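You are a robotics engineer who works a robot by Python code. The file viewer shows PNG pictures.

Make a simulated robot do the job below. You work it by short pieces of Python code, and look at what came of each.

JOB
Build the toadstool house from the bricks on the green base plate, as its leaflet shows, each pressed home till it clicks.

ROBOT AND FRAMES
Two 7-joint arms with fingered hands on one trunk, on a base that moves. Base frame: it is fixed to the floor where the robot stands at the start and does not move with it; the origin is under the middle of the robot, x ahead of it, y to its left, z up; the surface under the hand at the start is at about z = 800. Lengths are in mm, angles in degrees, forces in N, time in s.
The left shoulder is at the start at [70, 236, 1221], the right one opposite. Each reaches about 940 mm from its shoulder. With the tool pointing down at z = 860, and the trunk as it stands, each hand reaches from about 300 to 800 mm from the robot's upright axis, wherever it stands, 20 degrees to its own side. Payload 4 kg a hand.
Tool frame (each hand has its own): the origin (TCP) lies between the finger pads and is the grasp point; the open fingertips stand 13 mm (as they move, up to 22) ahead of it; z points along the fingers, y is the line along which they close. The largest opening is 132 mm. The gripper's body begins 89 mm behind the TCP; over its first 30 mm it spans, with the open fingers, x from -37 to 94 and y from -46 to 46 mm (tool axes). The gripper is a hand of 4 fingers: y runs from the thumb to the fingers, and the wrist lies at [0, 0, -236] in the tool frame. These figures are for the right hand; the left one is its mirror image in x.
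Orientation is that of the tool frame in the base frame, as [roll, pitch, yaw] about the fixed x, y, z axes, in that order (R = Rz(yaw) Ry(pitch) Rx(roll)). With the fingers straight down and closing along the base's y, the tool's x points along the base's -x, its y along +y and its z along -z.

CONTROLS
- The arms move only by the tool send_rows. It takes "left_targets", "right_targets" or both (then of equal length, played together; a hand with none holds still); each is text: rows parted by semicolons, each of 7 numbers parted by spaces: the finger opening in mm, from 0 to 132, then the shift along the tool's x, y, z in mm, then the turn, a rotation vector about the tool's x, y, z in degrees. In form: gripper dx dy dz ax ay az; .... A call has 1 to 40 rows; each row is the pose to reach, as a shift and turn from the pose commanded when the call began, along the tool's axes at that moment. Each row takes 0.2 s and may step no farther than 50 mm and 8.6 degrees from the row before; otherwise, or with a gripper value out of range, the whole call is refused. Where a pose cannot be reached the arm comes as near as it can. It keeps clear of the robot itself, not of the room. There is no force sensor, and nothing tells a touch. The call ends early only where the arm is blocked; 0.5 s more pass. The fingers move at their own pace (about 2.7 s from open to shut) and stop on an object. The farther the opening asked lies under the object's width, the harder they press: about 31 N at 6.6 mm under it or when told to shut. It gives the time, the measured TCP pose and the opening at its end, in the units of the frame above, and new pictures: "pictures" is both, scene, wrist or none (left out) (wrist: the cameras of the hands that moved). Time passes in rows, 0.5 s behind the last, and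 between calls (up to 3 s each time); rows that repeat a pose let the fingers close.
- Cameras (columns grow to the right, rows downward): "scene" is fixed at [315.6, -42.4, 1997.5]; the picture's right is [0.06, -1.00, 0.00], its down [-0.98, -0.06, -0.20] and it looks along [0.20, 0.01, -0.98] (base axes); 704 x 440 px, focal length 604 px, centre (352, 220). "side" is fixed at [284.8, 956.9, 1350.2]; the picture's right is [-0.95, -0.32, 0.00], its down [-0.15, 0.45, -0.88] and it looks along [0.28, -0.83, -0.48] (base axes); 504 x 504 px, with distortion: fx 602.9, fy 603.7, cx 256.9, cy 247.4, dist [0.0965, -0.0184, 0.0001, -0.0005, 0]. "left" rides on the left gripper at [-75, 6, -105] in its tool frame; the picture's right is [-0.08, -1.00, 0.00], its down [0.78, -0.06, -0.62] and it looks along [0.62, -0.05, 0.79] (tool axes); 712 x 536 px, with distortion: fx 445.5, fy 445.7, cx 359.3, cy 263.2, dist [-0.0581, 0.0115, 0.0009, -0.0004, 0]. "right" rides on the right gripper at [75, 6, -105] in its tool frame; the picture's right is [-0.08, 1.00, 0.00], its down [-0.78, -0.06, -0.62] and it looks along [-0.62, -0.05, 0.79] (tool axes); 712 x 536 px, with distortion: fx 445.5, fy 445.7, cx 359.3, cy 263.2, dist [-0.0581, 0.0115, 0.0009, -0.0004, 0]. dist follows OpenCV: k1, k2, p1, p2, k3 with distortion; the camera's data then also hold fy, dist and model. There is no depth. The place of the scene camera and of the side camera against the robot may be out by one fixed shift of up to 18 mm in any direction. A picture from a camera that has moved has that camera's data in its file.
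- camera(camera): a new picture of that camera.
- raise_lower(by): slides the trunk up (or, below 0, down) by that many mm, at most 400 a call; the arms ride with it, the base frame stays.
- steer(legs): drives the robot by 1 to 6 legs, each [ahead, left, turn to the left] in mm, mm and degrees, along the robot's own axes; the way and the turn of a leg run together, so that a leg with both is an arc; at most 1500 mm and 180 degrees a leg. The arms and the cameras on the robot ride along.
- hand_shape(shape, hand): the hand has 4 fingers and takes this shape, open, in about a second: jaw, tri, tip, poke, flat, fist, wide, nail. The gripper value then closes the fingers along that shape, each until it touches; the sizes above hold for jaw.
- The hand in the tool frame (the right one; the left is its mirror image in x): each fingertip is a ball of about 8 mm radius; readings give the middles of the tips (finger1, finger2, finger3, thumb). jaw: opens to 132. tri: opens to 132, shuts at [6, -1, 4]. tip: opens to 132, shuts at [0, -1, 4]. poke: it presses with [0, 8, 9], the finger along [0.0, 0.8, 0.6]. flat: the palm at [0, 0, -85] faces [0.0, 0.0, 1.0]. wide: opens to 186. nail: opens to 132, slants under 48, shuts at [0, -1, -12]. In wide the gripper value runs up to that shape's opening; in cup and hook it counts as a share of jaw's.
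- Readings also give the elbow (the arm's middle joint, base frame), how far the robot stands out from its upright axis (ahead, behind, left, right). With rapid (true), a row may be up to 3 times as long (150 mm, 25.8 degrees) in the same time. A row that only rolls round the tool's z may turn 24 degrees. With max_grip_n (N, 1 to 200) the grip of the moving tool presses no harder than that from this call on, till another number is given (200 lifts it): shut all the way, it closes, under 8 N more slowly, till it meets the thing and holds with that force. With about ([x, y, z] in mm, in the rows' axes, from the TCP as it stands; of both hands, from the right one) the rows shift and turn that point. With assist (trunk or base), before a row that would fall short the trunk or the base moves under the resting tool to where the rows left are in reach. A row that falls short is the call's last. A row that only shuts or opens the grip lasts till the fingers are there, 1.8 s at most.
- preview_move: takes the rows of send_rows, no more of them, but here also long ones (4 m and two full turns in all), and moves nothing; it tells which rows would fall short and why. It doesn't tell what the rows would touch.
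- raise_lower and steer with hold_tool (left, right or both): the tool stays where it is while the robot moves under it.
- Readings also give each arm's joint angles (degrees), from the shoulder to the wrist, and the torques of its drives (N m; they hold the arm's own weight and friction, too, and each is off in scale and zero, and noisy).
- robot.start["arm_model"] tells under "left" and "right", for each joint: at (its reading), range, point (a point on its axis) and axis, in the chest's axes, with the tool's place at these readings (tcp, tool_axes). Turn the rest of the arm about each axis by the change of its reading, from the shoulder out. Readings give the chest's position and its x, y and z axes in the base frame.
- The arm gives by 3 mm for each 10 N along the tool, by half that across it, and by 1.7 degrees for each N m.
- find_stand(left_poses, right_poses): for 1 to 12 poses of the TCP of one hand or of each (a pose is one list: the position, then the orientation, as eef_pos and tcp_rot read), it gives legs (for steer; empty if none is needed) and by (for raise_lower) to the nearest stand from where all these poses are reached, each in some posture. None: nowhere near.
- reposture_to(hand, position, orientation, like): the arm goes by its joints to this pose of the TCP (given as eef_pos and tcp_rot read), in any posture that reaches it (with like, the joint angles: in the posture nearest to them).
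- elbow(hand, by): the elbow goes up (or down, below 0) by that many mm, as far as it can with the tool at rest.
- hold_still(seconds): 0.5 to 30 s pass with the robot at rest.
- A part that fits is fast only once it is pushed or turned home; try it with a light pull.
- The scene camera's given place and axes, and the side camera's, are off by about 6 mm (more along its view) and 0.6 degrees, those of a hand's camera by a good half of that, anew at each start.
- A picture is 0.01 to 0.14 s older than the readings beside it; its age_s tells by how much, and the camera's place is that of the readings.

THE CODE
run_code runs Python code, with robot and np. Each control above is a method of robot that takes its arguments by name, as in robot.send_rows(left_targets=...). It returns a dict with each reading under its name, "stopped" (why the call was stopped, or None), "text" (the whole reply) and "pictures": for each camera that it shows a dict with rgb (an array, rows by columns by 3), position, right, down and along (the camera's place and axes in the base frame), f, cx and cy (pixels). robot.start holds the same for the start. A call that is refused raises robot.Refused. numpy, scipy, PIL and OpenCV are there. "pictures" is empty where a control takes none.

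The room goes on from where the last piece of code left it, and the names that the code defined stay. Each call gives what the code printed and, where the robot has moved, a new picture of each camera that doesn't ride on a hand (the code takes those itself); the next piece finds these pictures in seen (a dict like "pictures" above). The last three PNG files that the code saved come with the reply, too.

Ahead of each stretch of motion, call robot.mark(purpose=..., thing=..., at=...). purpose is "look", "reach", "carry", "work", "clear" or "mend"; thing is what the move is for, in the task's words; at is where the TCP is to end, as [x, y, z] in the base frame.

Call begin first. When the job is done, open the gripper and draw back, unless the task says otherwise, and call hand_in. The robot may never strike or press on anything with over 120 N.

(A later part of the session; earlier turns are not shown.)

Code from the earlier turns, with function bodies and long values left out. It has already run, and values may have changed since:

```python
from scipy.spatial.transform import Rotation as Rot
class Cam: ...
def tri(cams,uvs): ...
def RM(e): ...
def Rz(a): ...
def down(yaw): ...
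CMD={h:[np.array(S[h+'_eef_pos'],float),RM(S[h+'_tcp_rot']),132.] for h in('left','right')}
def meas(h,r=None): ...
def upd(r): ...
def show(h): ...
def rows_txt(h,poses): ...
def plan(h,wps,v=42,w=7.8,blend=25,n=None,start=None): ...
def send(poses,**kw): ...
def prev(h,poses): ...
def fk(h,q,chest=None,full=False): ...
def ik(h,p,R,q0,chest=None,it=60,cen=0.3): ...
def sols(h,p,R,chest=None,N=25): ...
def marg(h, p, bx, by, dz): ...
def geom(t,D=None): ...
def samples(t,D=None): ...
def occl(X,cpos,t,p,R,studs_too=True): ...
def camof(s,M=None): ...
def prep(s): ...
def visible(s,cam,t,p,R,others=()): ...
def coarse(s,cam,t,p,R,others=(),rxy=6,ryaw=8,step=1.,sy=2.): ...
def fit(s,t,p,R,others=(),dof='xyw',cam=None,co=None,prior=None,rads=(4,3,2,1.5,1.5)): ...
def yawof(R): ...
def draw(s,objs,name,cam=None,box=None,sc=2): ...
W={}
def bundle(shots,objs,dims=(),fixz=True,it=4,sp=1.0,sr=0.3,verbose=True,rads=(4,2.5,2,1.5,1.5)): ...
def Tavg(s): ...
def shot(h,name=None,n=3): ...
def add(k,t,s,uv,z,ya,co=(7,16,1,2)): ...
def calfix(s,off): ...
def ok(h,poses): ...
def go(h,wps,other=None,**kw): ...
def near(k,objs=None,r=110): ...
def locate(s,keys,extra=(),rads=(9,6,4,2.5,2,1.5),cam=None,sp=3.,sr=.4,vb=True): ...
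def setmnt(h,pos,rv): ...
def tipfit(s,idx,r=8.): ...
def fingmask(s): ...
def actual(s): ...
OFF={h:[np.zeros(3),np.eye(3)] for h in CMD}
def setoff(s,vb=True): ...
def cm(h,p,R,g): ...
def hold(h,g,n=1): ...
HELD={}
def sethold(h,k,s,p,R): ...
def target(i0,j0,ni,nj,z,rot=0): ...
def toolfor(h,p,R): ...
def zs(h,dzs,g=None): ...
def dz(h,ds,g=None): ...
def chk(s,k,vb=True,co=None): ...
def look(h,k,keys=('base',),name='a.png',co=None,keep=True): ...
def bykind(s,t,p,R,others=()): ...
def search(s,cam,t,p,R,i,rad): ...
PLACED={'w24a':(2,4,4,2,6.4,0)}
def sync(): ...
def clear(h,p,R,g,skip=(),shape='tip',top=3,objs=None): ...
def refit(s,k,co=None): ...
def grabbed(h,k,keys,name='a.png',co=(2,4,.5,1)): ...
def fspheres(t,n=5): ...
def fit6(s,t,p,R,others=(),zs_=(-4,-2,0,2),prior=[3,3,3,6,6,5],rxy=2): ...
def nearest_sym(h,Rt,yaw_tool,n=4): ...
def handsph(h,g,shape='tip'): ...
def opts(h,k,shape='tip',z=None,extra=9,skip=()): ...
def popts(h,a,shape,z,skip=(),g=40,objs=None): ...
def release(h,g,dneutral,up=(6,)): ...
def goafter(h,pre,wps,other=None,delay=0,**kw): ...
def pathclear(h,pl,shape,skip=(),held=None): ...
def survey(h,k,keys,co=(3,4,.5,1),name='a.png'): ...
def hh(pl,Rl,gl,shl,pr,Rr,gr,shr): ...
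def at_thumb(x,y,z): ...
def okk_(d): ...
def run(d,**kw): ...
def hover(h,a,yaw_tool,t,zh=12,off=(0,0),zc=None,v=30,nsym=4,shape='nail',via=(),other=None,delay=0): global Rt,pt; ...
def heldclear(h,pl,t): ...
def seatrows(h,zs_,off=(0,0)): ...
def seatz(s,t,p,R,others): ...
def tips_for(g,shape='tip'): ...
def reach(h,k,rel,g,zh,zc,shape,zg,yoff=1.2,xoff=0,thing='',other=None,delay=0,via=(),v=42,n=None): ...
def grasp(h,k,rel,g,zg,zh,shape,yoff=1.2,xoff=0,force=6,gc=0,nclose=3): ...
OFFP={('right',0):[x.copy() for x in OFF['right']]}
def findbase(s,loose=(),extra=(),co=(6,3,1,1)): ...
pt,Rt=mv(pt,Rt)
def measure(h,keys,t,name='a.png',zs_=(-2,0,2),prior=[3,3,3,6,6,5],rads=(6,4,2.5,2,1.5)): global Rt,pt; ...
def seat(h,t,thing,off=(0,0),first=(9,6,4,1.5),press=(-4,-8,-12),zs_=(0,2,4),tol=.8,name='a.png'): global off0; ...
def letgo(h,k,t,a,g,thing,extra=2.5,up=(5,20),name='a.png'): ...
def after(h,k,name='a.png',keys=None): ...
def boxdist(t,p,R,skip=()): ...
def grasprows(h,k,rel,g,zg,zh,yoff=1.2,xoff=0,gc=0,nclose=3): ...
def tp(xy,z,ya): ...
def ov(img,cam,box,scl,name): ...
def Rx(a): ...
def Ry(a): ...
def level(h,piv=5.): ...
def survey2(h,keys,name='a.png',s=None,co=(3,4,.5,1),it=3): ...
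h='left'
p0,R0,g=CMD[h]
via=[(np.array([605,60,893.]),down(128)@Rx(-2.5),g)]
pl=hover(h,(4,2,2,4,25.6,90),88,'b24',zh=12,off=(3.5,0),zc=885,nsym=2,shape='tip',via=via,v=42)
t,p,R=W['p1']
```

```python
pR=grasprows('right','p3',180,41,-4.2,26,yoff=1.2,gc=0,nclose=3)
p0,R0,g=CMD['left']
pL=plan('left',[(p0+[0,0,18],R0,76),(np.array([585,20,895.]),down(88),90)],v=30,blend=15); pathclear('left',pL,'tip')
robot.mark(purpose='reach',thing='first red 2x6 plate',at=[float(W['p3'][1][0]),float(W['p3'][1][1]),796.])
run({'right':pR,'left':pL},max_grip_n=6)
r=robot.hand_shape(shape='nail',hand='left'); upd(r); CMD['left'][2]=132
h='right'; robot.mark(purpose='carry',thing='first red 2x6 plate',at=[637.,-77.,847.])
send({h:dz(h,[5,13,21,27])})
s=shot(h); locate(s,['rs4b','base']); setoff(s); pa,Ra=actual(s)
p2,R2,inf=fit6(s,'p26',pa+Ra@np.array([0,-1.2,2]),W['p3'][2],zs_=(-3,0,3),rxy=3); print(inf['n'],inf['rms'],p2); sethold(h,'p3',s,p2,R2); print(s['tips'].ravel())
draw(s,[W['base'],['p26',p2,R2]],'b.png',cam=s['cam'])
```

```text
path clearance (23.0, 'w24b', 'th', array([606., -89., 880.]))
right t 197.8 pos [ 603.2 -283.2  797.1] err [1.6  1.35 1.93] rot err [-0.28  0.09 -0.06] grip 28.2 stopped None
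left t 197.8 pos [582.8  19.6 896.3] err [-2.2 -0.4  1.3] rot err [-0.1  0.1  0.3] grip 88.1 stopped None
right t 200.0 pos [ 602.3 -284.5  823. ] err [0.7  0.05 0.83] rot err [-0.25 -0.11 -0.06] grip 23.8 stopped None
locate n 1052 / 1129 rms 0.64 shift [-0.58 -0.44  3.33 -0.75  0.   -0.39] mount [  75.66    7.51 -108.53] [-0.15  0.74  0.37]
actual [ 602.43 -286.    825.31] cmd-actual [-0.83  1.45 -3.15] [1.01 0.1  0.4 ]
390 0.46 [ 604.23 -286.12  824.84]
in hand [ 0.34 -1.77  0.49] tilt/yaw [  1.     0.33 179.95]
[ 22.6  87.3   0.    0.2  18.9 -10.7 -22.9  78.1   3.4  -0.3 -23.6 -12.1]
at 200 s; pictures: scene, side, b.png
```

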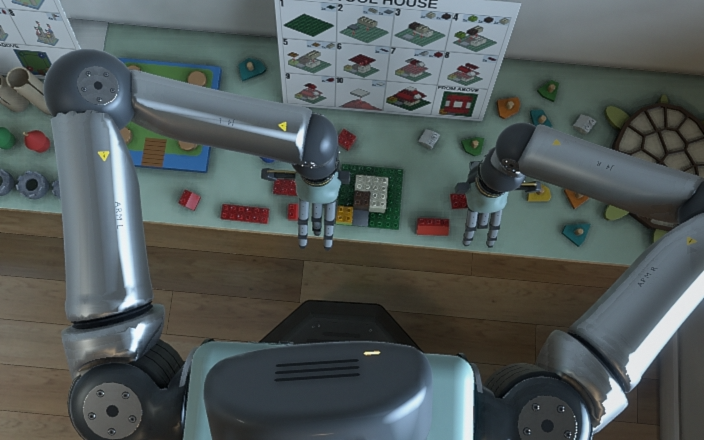

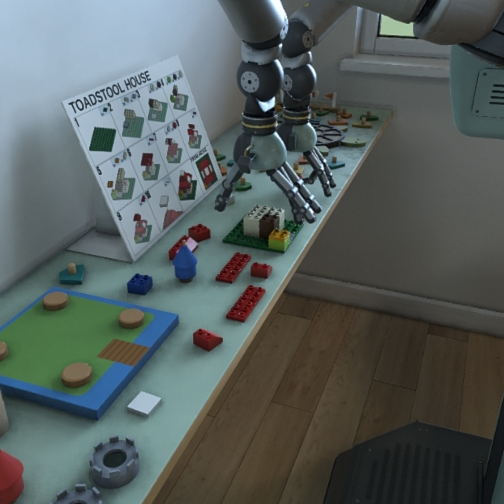

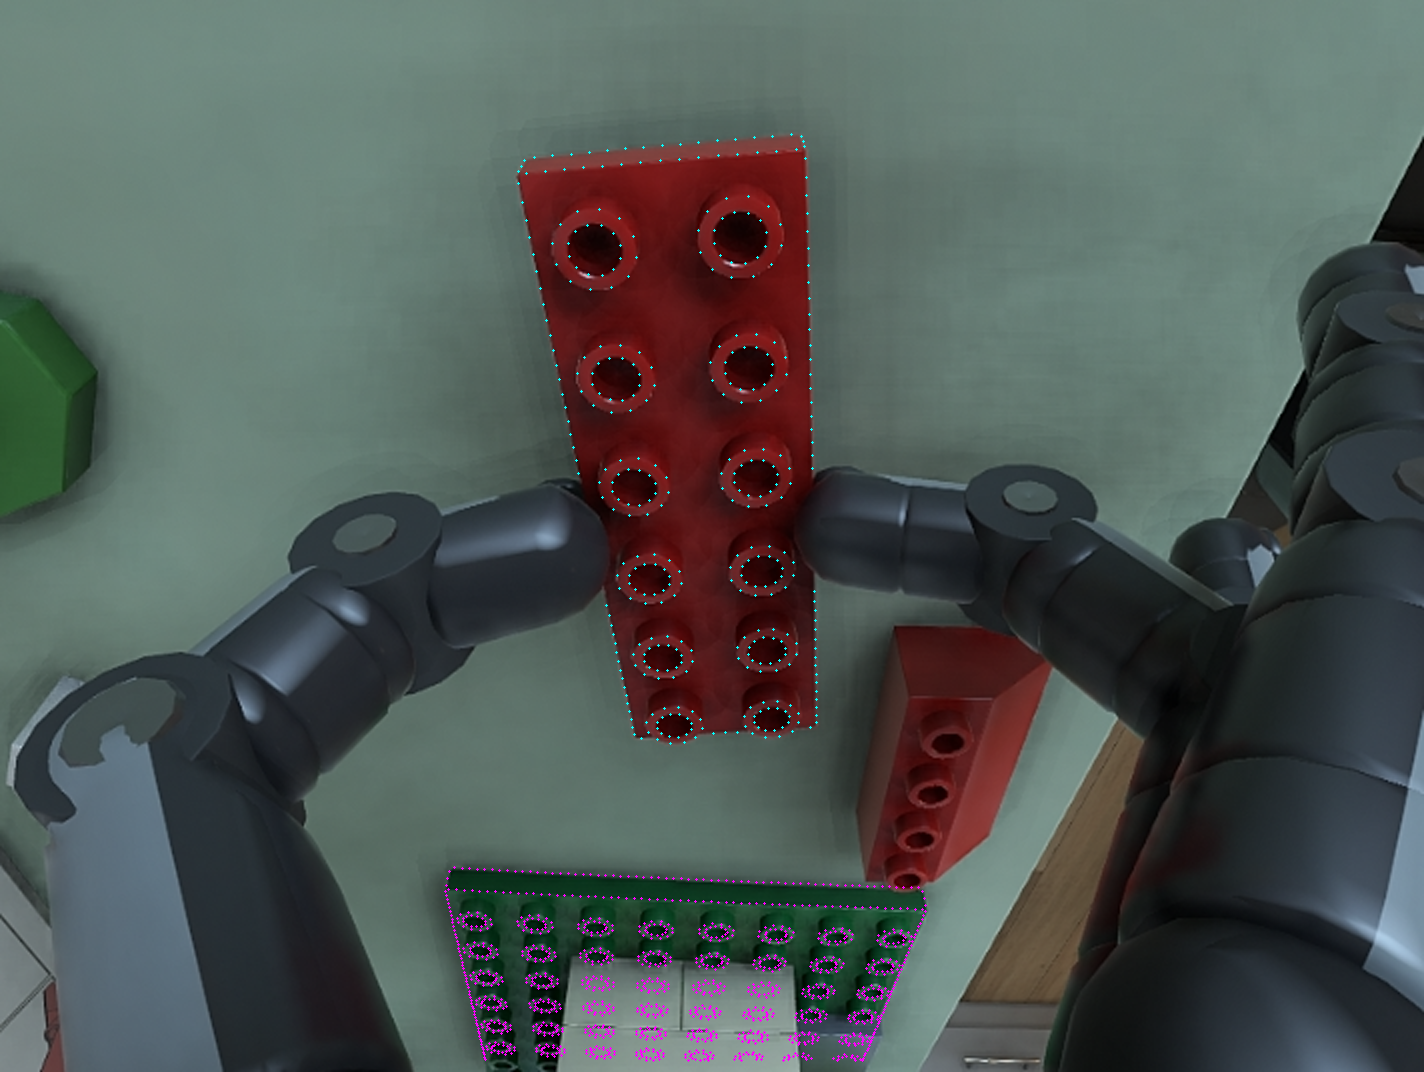

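```python
W.pop('p3'); OFF['right']=[np.array([-2.,0.8,-.1]),OFFP[('right',90)][1].copy()]
OFF['left']=[np.array([1.5,0.3,-1.]),np.eye(3)]
d=reach('left','p2',180,41,26,880,'nail',-3,v=30)
d['left']=[(a,b,41) for a,b,_ in d['left']]
pl=hover('right',(1,5,6,2,44.8),87,'p26',zh=14,zc=885,nsym=2,v=30)
d['right']=pl
robot.mark(purpose='carry',thing='first red 2x6 plate (right hand); the left hand goes to the second',at=[float(v) for v in toolfor('right',pt,Rt)[0]])
run(d)
s,p2,R2=measure('right',None,'p26')
```

```text
grasp yaw 87 clear [(38.0, 'tower', 'th'), (41.9, 'p1', 'th'), (46.0, 'tower', 'th')]
path clearance (22.4, 'p2', 'th', array([555., 177., 825.]))
hover [635.73 -77.18 859.32] [ 0.54  1.03 88.44]
path clearance (13.1, 'br_b', 'f3', array([634., -76., 859.]))
held clearance (9.8, 'w24b', array([636., -77., 859.]))
left t 203.7 pos [553.3 176.4 825.1] err [-1.31 -0.11  0.1 ] rot err [-0.29  0.21  0.47] grip 39.2 stopped None
right t 203.7 pos [633.5 -76.8 860.1] err [-0.23 -0.42  0.88] rot err [ 0.11 -0.15 -0.21] grip 23.6 stopped None
base moved [-2.21  0.75  0.  ] -0.21 368 0.39
locate n 742 / 776 rms 0.51 shift [ 0.5   0.22 -0.1  -0.08  0.17  0.03] mount [  75.06    6.4  -105.1 ] [-0.21  0.08 -0.05]
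actual [633.42 -76.36 860.08] cmd-actual [ 0.3  -0.02 -0.87] [ 0.02 -0.05  0.03]
fit 393 / 402 0.45
in hand [ 0.3  -1.85  0.61] tilt/yaw [  0.58   0.47 179.95]
REL target [-0.23 -0.03 14.64] rot [-0.42  0.53  0.13] tips [ 22.7  77.4   1.9   0.2  18.9 -10.7 -22.7  78.    3.2  -0.3 -23.6 -12.1]
at 204 s; pictures: scene, side, a.png
```

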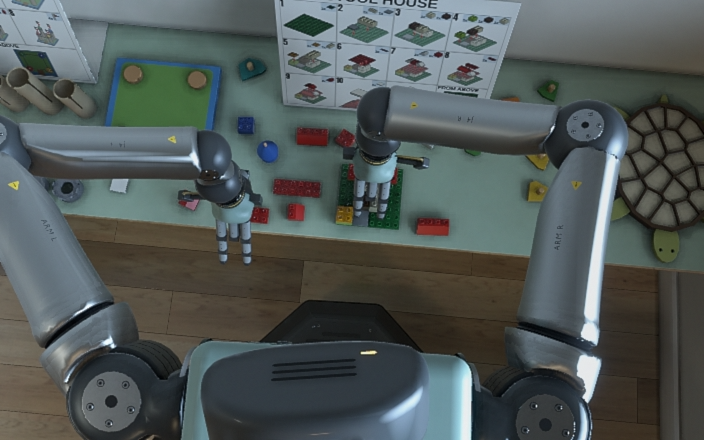

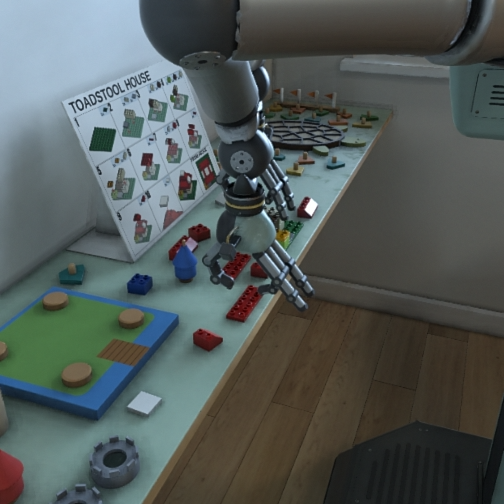

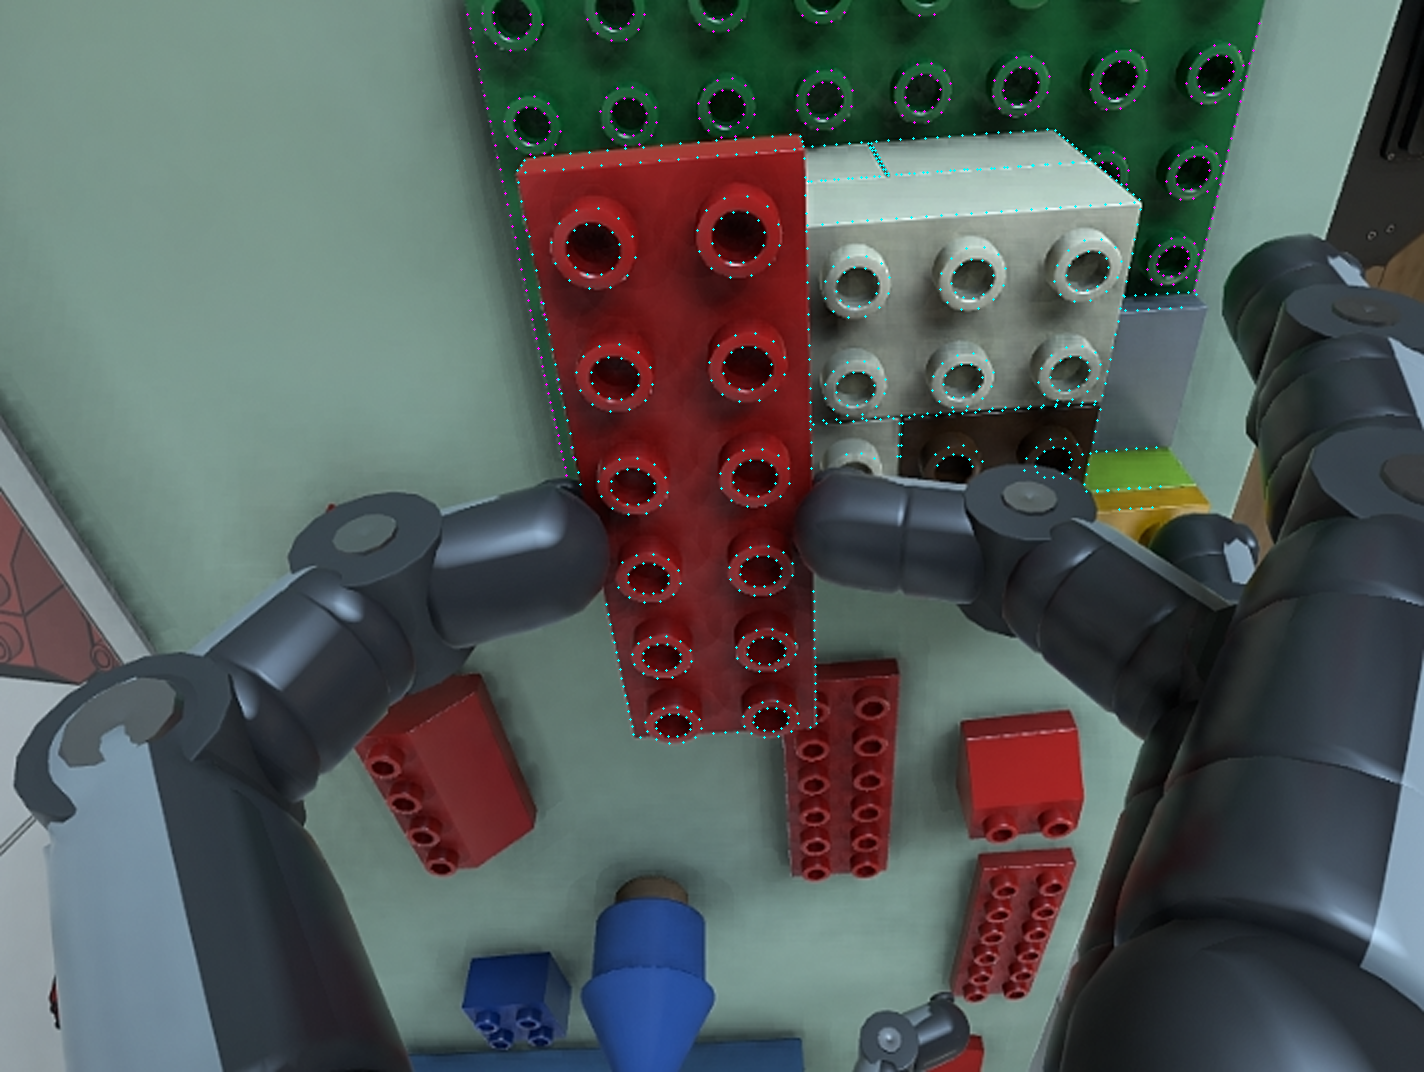

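```python
h='right'
def tiltrows(h,zs_,tilt,off=(0,0)):
    RB=W['base'][2]; Q=Rot.from_rotvec(RB[:,0]*tilt,degrees=True).as_matrix()
    ph,Rh=toolfor(h,pt+RB@np.array([off[0],off[1],0]),Q@Rt); return [cm(h,ph+[0,0,z],Rh,CMD[h][2]) for z in zs_]
robot.mark(purpose='work',thing='press the first red plate home',at=[float(v) for v in toolfor(h,pt,Rt)[0]])
off0=[x.copy() for x in OFF[h]]
run({h:tiltrows(h,(10,6.5,4,1.5),1.0)})
s,p2,R2=measure(h,None,'p26',zs_=(0,1.5)); print('force',round((off0[0][2]-OFF[h][0][2])/.3))
```

```text
right t 204.7 pos [634.6 -77.2 848.5] err [ 0.86 -0.6   2.47] rot err [-0.25 -0.22  0.13] grip 23.8 stopped None
locate n 657 / 690 rms 0.54 shift [-0.68  0.48 -0.   -0.01  0.3  -0.14] mount [  74.84    7.6  -105.21] [-0.35  0.02  0.12]
actual [633.45 -76.39 848.4 ] cmd-actual [ 0.29 -0.21 -2.38] [ 0.28 -0.13 -0.03]
fit 394 / 404 0.48
in hand [ 0.19 -1.9   0.61] tilt/yaw [ -0.5    0.8  179.85]
REL target [-0.29  0.07  3.01] rot [-0.14  0.07 -0.03] tips [ 22.7  77.4   1.9   0.2  18.9 -10.7 -22.7  78.    3.2  -0.3 -23.6 -12.1]
force 5
at 205 s; pictures: scene, side, a.png
```

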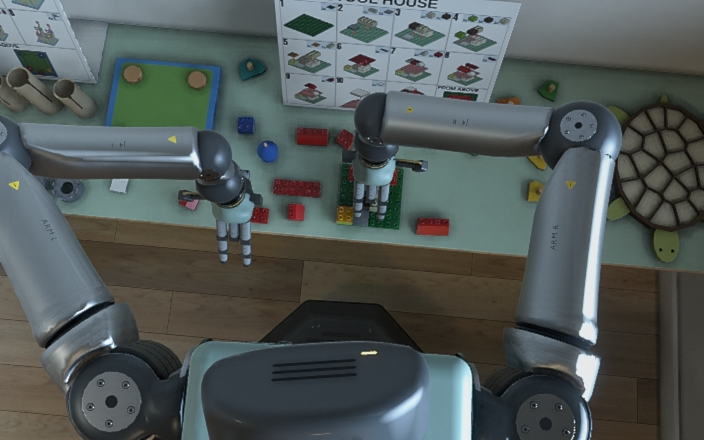

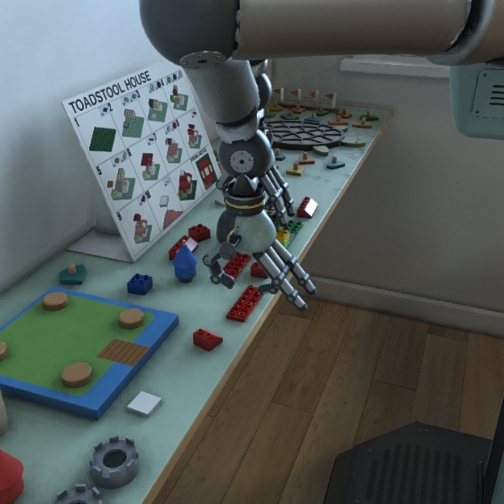

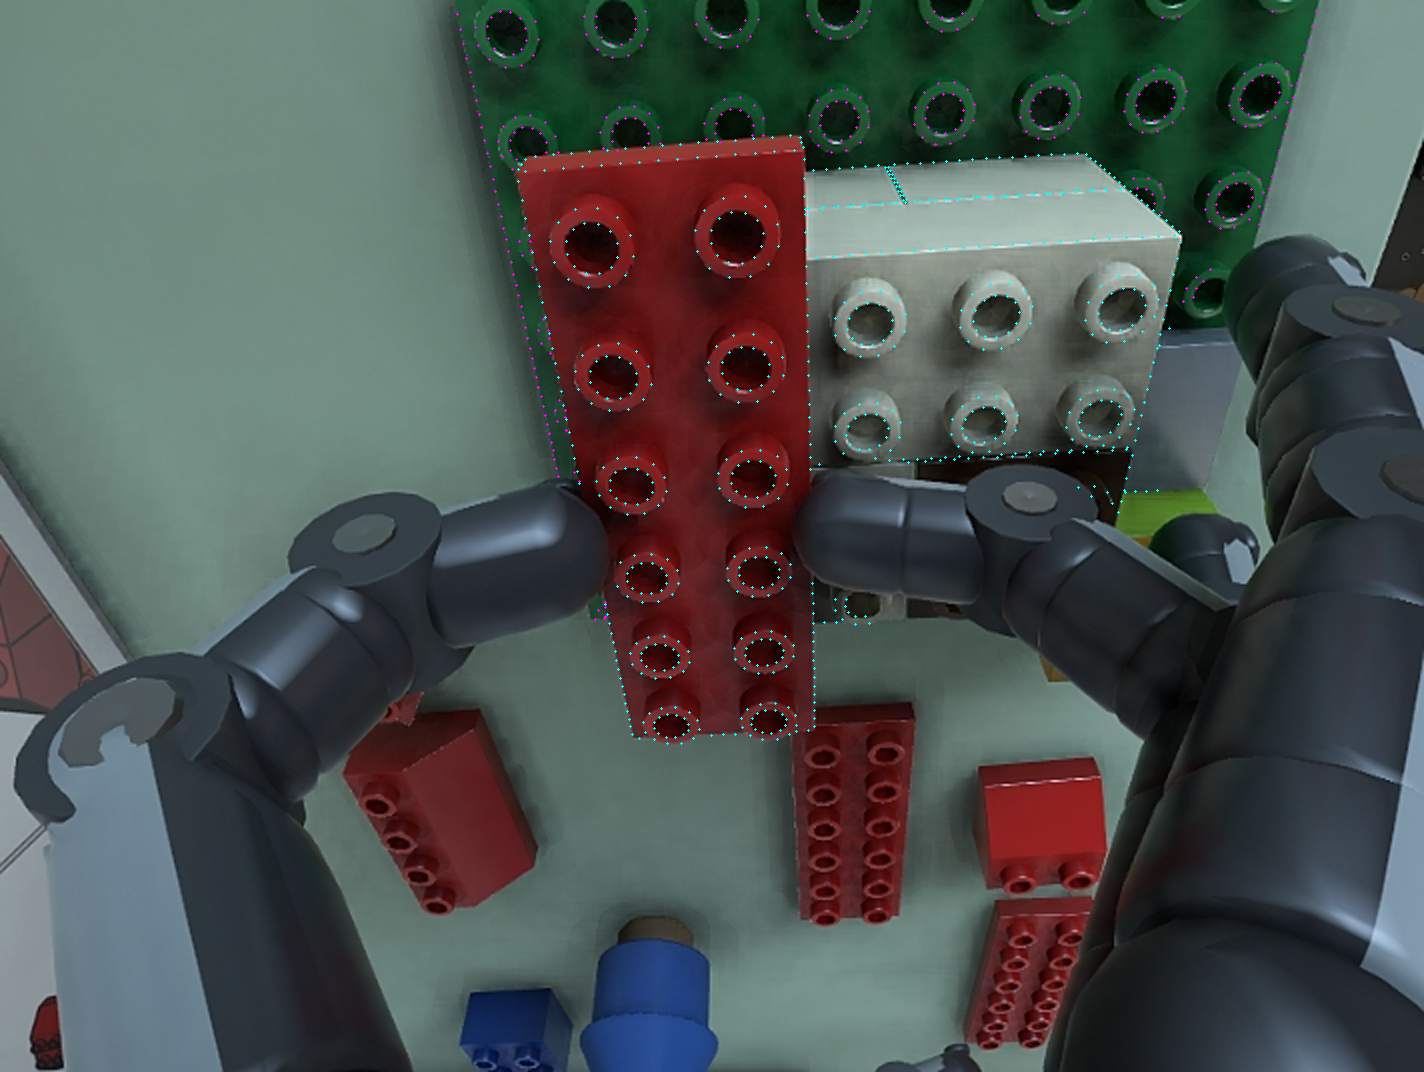

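```python
def realclear(h,p,R,tips,skip=(),objs=None,top=4):
    global tips_for
    old=tips_for; tips_for=lambda g,shape='tip':[np.array(x,float) for x in tips]
    try: return clear(h,p,R,0,skip=skip,shape='nail',top=top,objs=objs)
    finally: tips_for=old
HELD[h]=['p3',np.array([.25,-1.87,.6]),HELD[h][2]]
H0=[HELD[h][0],HELD[h][1].copy(),HELD[h][2].copy()]; OFF[h]=[x.copy() for x in off0]
# tilt measured under 5 N is ~1.1 deg less than free; rows use the loaded in-hand pose
q=tiltrows(h,(-2,),4.5)[0]; print(realclear(h,q[0]-OFF[h][0],q[1],s['tips'][[0,2]]))
run({h:[tiltrows(h,(0,),.8)[0],tiltrows(h,(-2,),1.7)[0],tiltrows(h,(-3.5,),2.4)[0]]})
s,p2,R2=measure(h,None,'p26',zs_=(0,1.5,3)); print('force',round((off0[0][2]-OFF[h][0][2])/.3))
```

```text
[(-0.2, 'br_b', 'f2'), (0.0, 'w24b', 'f1'), (1.6, 'yel', 'f2'), (4.1, 'lime', 'f2')]
right t 205.7 pos [633.5 -76.4 844. ] err [-0.19  0.24  3.06] rot err [ 0.09  0.15 -0.13] grip 25.4 stopped None
base moved [ 1.51 -0.24  0.  ] 0.13 318 0.72
locate n 621 / 677 rms 0.53 shift [ 0.38  0.02  0.86 -0.07  0.14  0.05] mount [  75.28    6.48 -106.05] [-0.19  0.07 -0.08]
actual [634.2  -76.47 844.82] cmd-actual [-0.51 -0.18 -3.89] [ 0.08 -0.37  0.01]
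fit 388 / 401 0.47
in hand [ 0.32 -2.62 -1.4 ] tilt/yaw [ -9.38   0.83 179.94]
REL target [-0.26 -0.05  1.55] rot [-6.8  -0.05 -0.02] tips [ 22.6  77.1   4.4   0.3  18.  -13.  -22.7  78.    3.2   0.3 -24.4 -11.8]
force 10
at 206 s; pictures: scene, side, a.png
```

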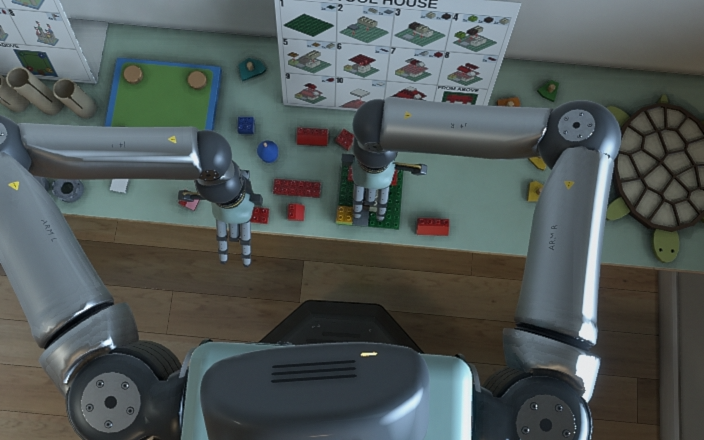

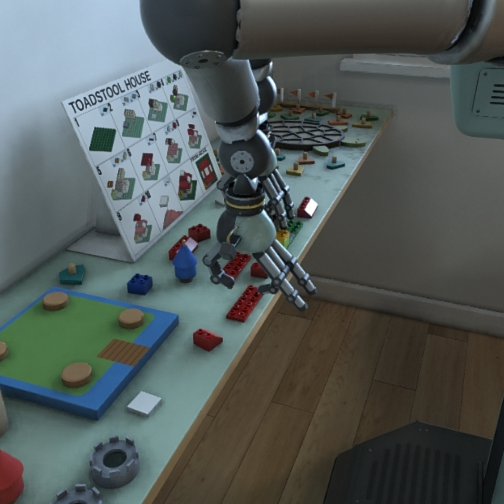

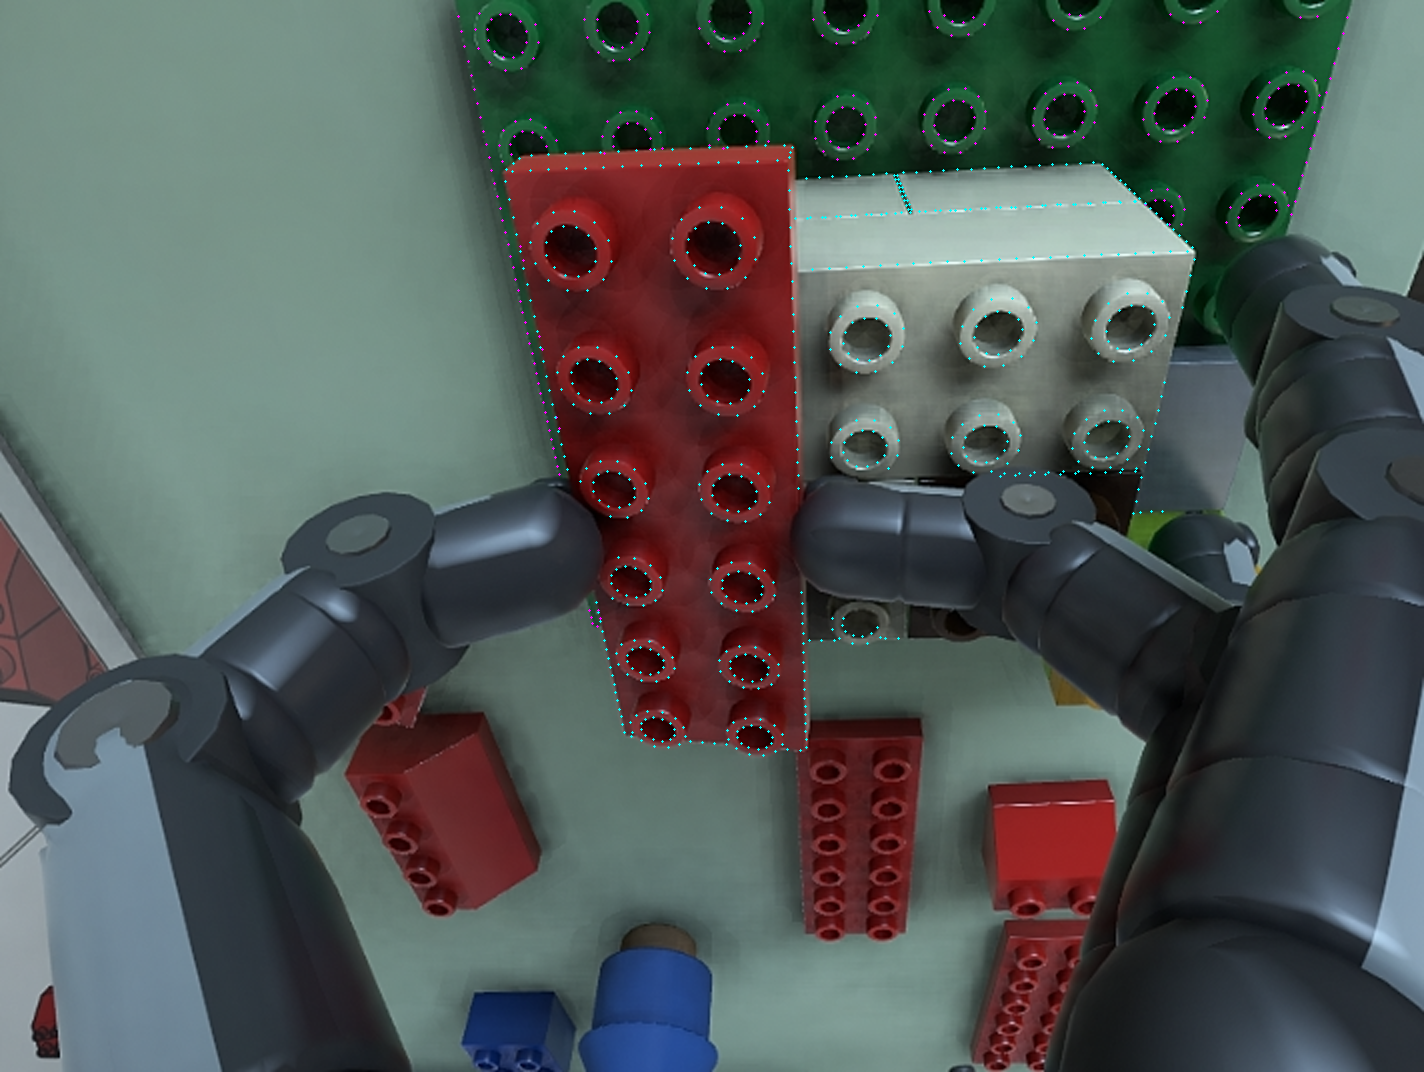

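```python
OFF[h]=[x.copy() for x in off0]; OFF[h][0][0]=-.3
send({h:dz(h,[2.5,4.3])})
s,p2,R2=measure(h,None,'p26',zs_=(-1.5,0,1.5)); print('force',round((off0[0][2]-OFF[h][0][2])/.3))
RB=W['base'][2]; print('stud row z',(p2+R2@(R2.T@(-RB[:,1])*8)-pt)[2])
```

```text
right t 206.4 pos [634.7 -76.3 846.4] err [1.01 0.34 1.16] rot err [-0.11  0.05 -0.13] grip 24.0 stopped None
locate n 628 / 674 rms 0.51 shift [ 0.55 -0.52 -0.06 -0.05  0.3   0.06] mount [  75.8     6.34 -105.11] [-0.34  0.05 -0.09]
actual [634.54 -76.44 845.81] cmd-actual [-0.85 -0.2  -0.57] [ 0.15 -0.35  0.01]
fit 390 / 402 0.48
in hand [ 0.38 -2.26 -0.72] tilt/yaw [ -7.51   0.72 179.91]
REL target [-0.22 -0.04  1.84] rot [-4.9  -0.22 -0.06] tips [ 23.2  77.    3.3   0.4  18.  -11.6 -22.7  78.    3.2   0.  -24.  -13.2]
force -1
stud row z 1.8363634472998456
at 206 s; pictures: scene, side, a.png
```

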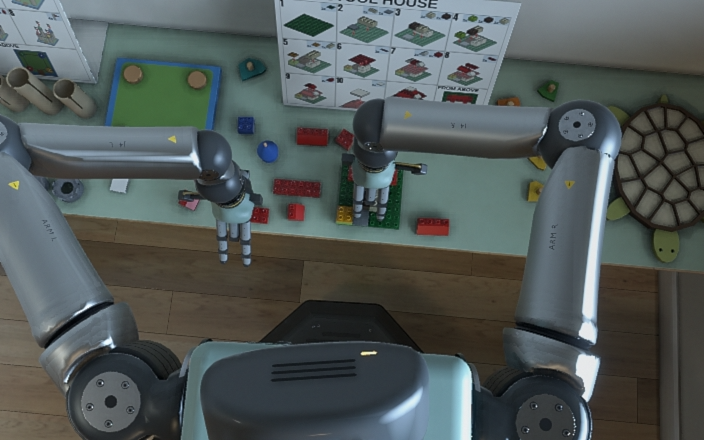

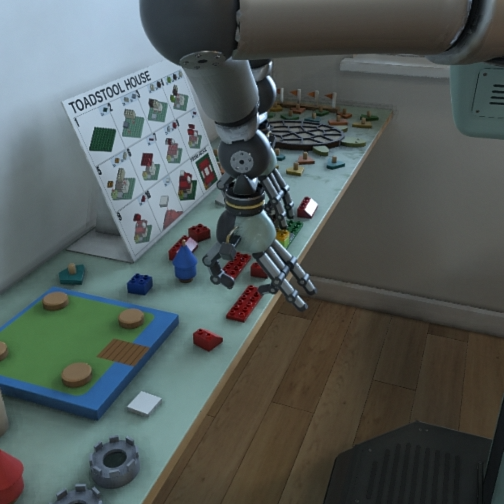

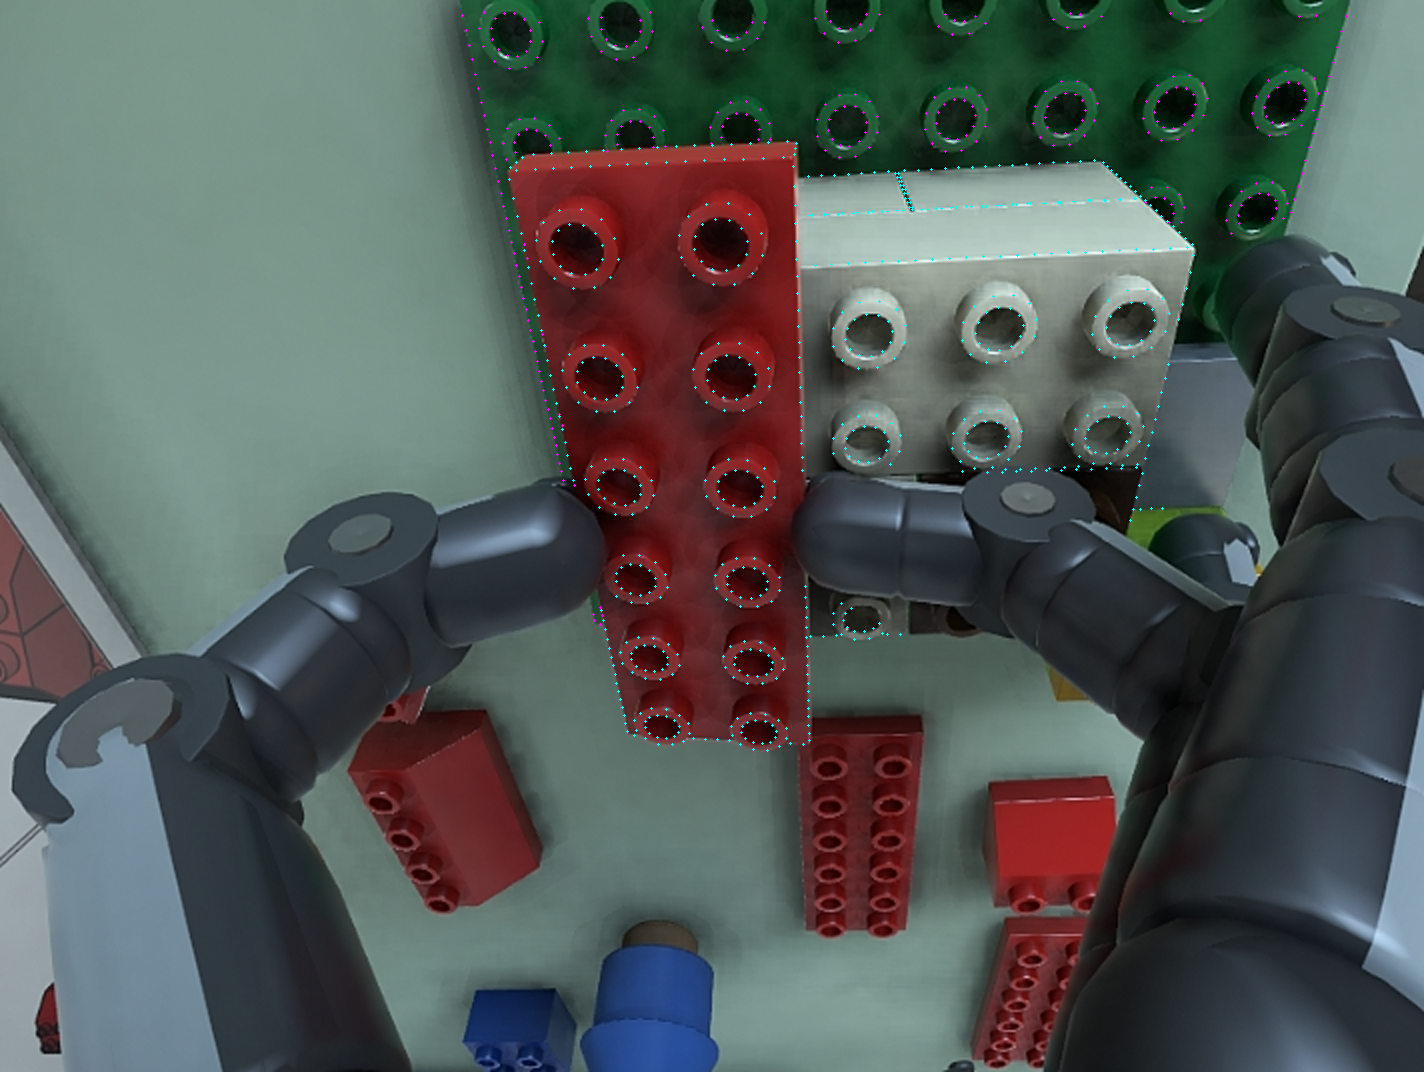

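```python
W['p3']=['p26',pt.copy(),Rt.copy()]; PLACED['p3']=(1,5,6,2,44.8,0); sync()
OFF[h]=[np.array([-.6,-.2,-.8]),OFF[h][1]]
p0,R0,g=CMD[h]
robot.mark(purpose='work',thing='press the first red plate home from above',at=[float(v) for v in pt+[-8,0,8]])
send({h:[(p0+[0,0,.3],R0,35),(p0+[.5,0,.8],R0,35),(p0+[1,0,4],R0,35),(p0+[1,0,12],R0,35),(p0+[0,0,18],R0,35)]})
def state(h,k,keys=None,p=None,R=None,name='a.png',zs_=(-1.5,0,1.5)):
    s=shot(h); keys=keys or ['base']+[q for q in PLACED if q!=k]
    prep(s); _,p0,R0=W['base']; pp,RR=coarse(s,camof(s),'base',p0,R0,[W[q] for q in PLACED],5,2,1,1)
    if np.linalg.norm(pp-p0)>1.5 or abs(yawof(RR)-yawof(R0))>.9:
        mv=findbase(s)
        if p is not None: p,R=mv(p,R)
    locate(s,keys,extra=[W[k]],rads=(6,4,2.5,2,1.5)); setoff(s); t,p1,R1=W[k]
    p2,R2,inf=fit6(s,t,p1 if p is None else p,R1 if R is None else R,others=[W[q] for q in keys if q!='base'],zs_=zs_,prior=[2,2,3,6,6,3]); RB=W['base'][2]
    print(k,'n',inf['n'],inf['rms'],'REL',RB.T@(p2-p1),'rot',RB.T@Rot.from_matrix(R2@R1.T).as_rotvec(degrees=True),'tips',s['tips'].ravel())
    if name: draw(s,[W[q] for q in keys]+[[t,p2,R2]],name,cam=s['cam'])
    return s,p2,R2
s,p2,R2=state(h,'p3',p=p2,R=R2)
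```

```text
right t 208.9 pos [634.5 -77.5 862.9] err [ 0.81 -0.86 -0.34] rot err [-0.12 -0.15 -0.13] grip 36.2 stopped None
locate n 821 / 880 rms 0.54 shift [ 0.86  0.07 -0.24 -0.05  0.18  0.02] mount [  75.2     6.06 -104.92] [-0.23  0.06 -0.04]
actual [634.25 -77.45 862.99] cmd-actual [-0.57  0.8   0.25] [ 0.18 -0.05  0.02]
p3 n 411 0.45 REL [-0.33  0.04  1.8 ] rot [-3.8  -0.1  -0.03] tips [ 22.9 100.5 -10.8  -1.1  26.  -10.8 -23.2 100.  -10.    1.  -27.9 -12.3]
at 209 s; pictures: scene, side, a.png
```

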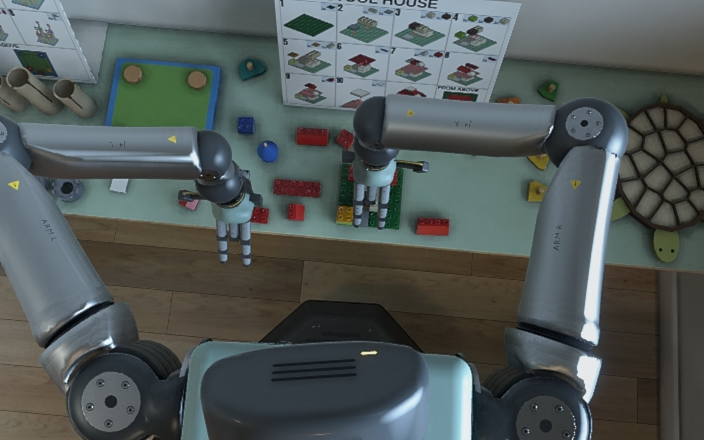

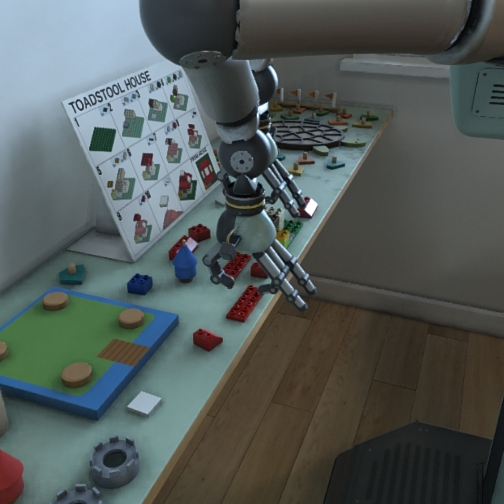

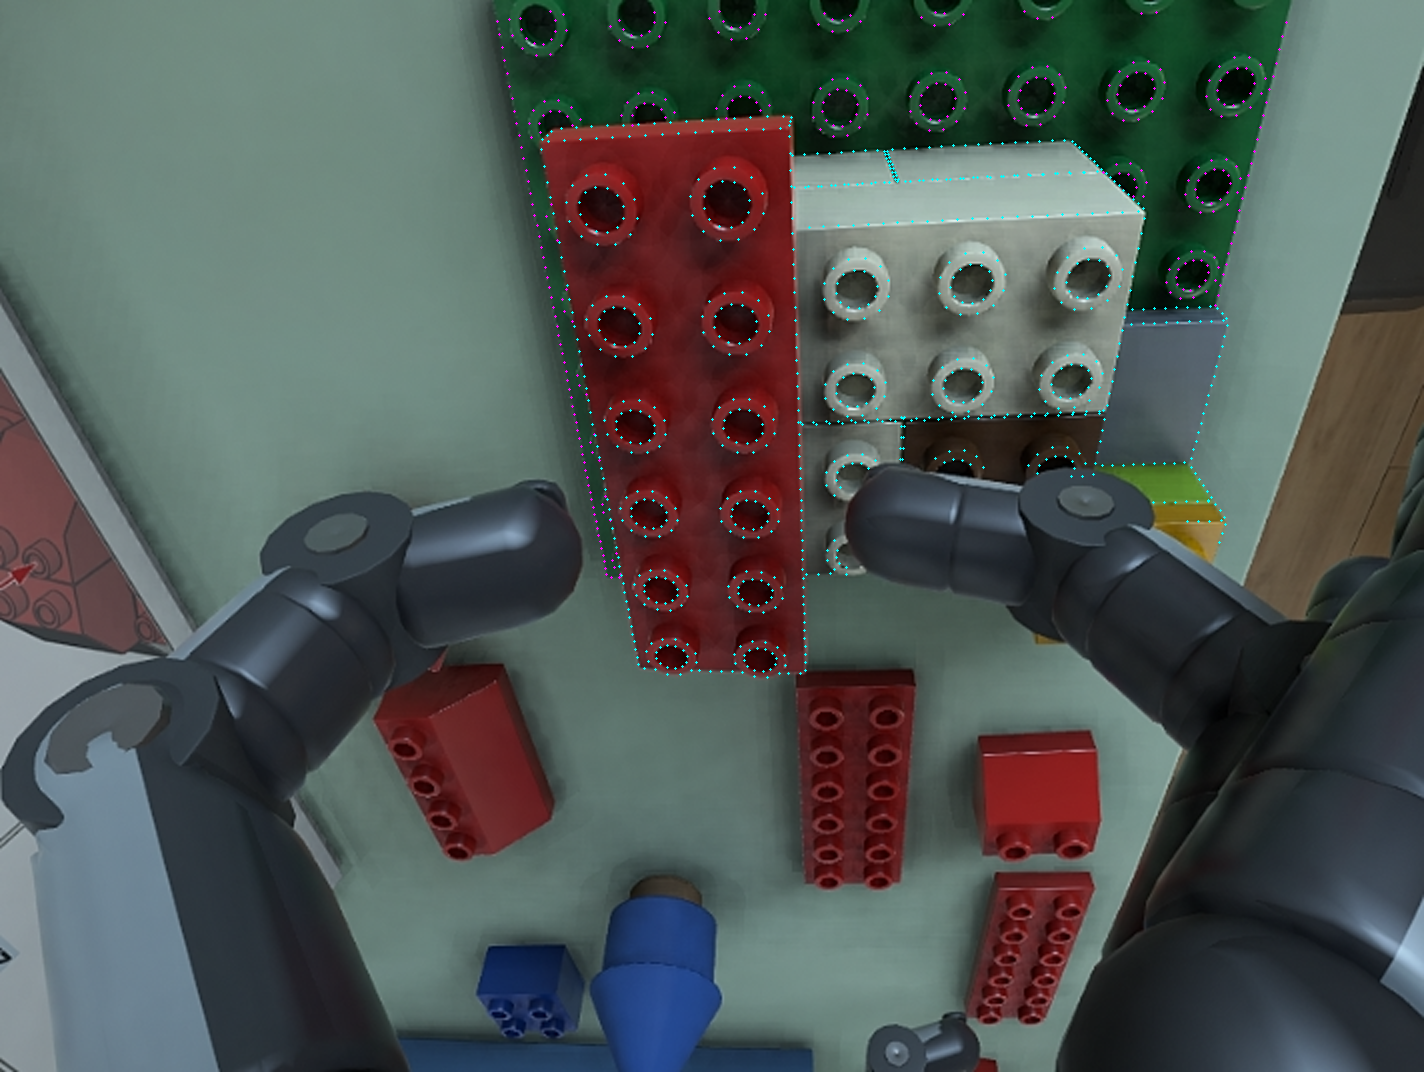

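```python
def rollrows(h,p,ya0,ya1,g,step=22):
    n=int(np.ceil(abs(ya1-ya0)/step)); w=np.ones(n)
    return [(p.copy(),OFF[h][1]@down(ya0+(ya1-ya0)*(i+1)/n),g) for i in range(n)]
yb=yawof(W['base'][2])
pc=target(3,5,2,1,44.8)[0]+W['base'][2]@np.array([0,-.7,0])
q=cm(h,np.r_[pc[:2],864],down(yb+186),20)
OFF[h][1]=np.eye(3)
q=cm(h,np.r_[pc[:2],864],down(yb+186),20)
pl=[q]+rollrows(h,q[0],yb+186,yb+270,0)
run({h:pl})
s,p2,R2=state(h,'p3',p=p2,R=R2)
```

```text
right t 210.4 pos [629.6 -75.3 864.8] err [2.07 0.74 0.55] rot err [-0.3  -0.09 -0.22] grip 5.0 stopped None
locate n 698 / 798 rms 0.45 shift [-0.03  0.62 -0.56 -0.18 -0.05  0.2 ] mount [  75.25    6.28 -104.64] [-0.23  0.06 -0.22]
actual [628.07 -75.06 864.18] cmd-actual [-0.55 -0.98  0.07] [ 0.55  0.19 -0.13]
p3 n 402 0.46 REL [ 0.02 -0.22  2.03] rot [-4.24 -0.14 -0.08] tips [ 22.2 103.1 -11.4   0.6   6.8 -11.1 -23.  102.3 -12.   -0.3 -15.1 -12.5]
at 210 s; pictures: scene, side, a.png
```

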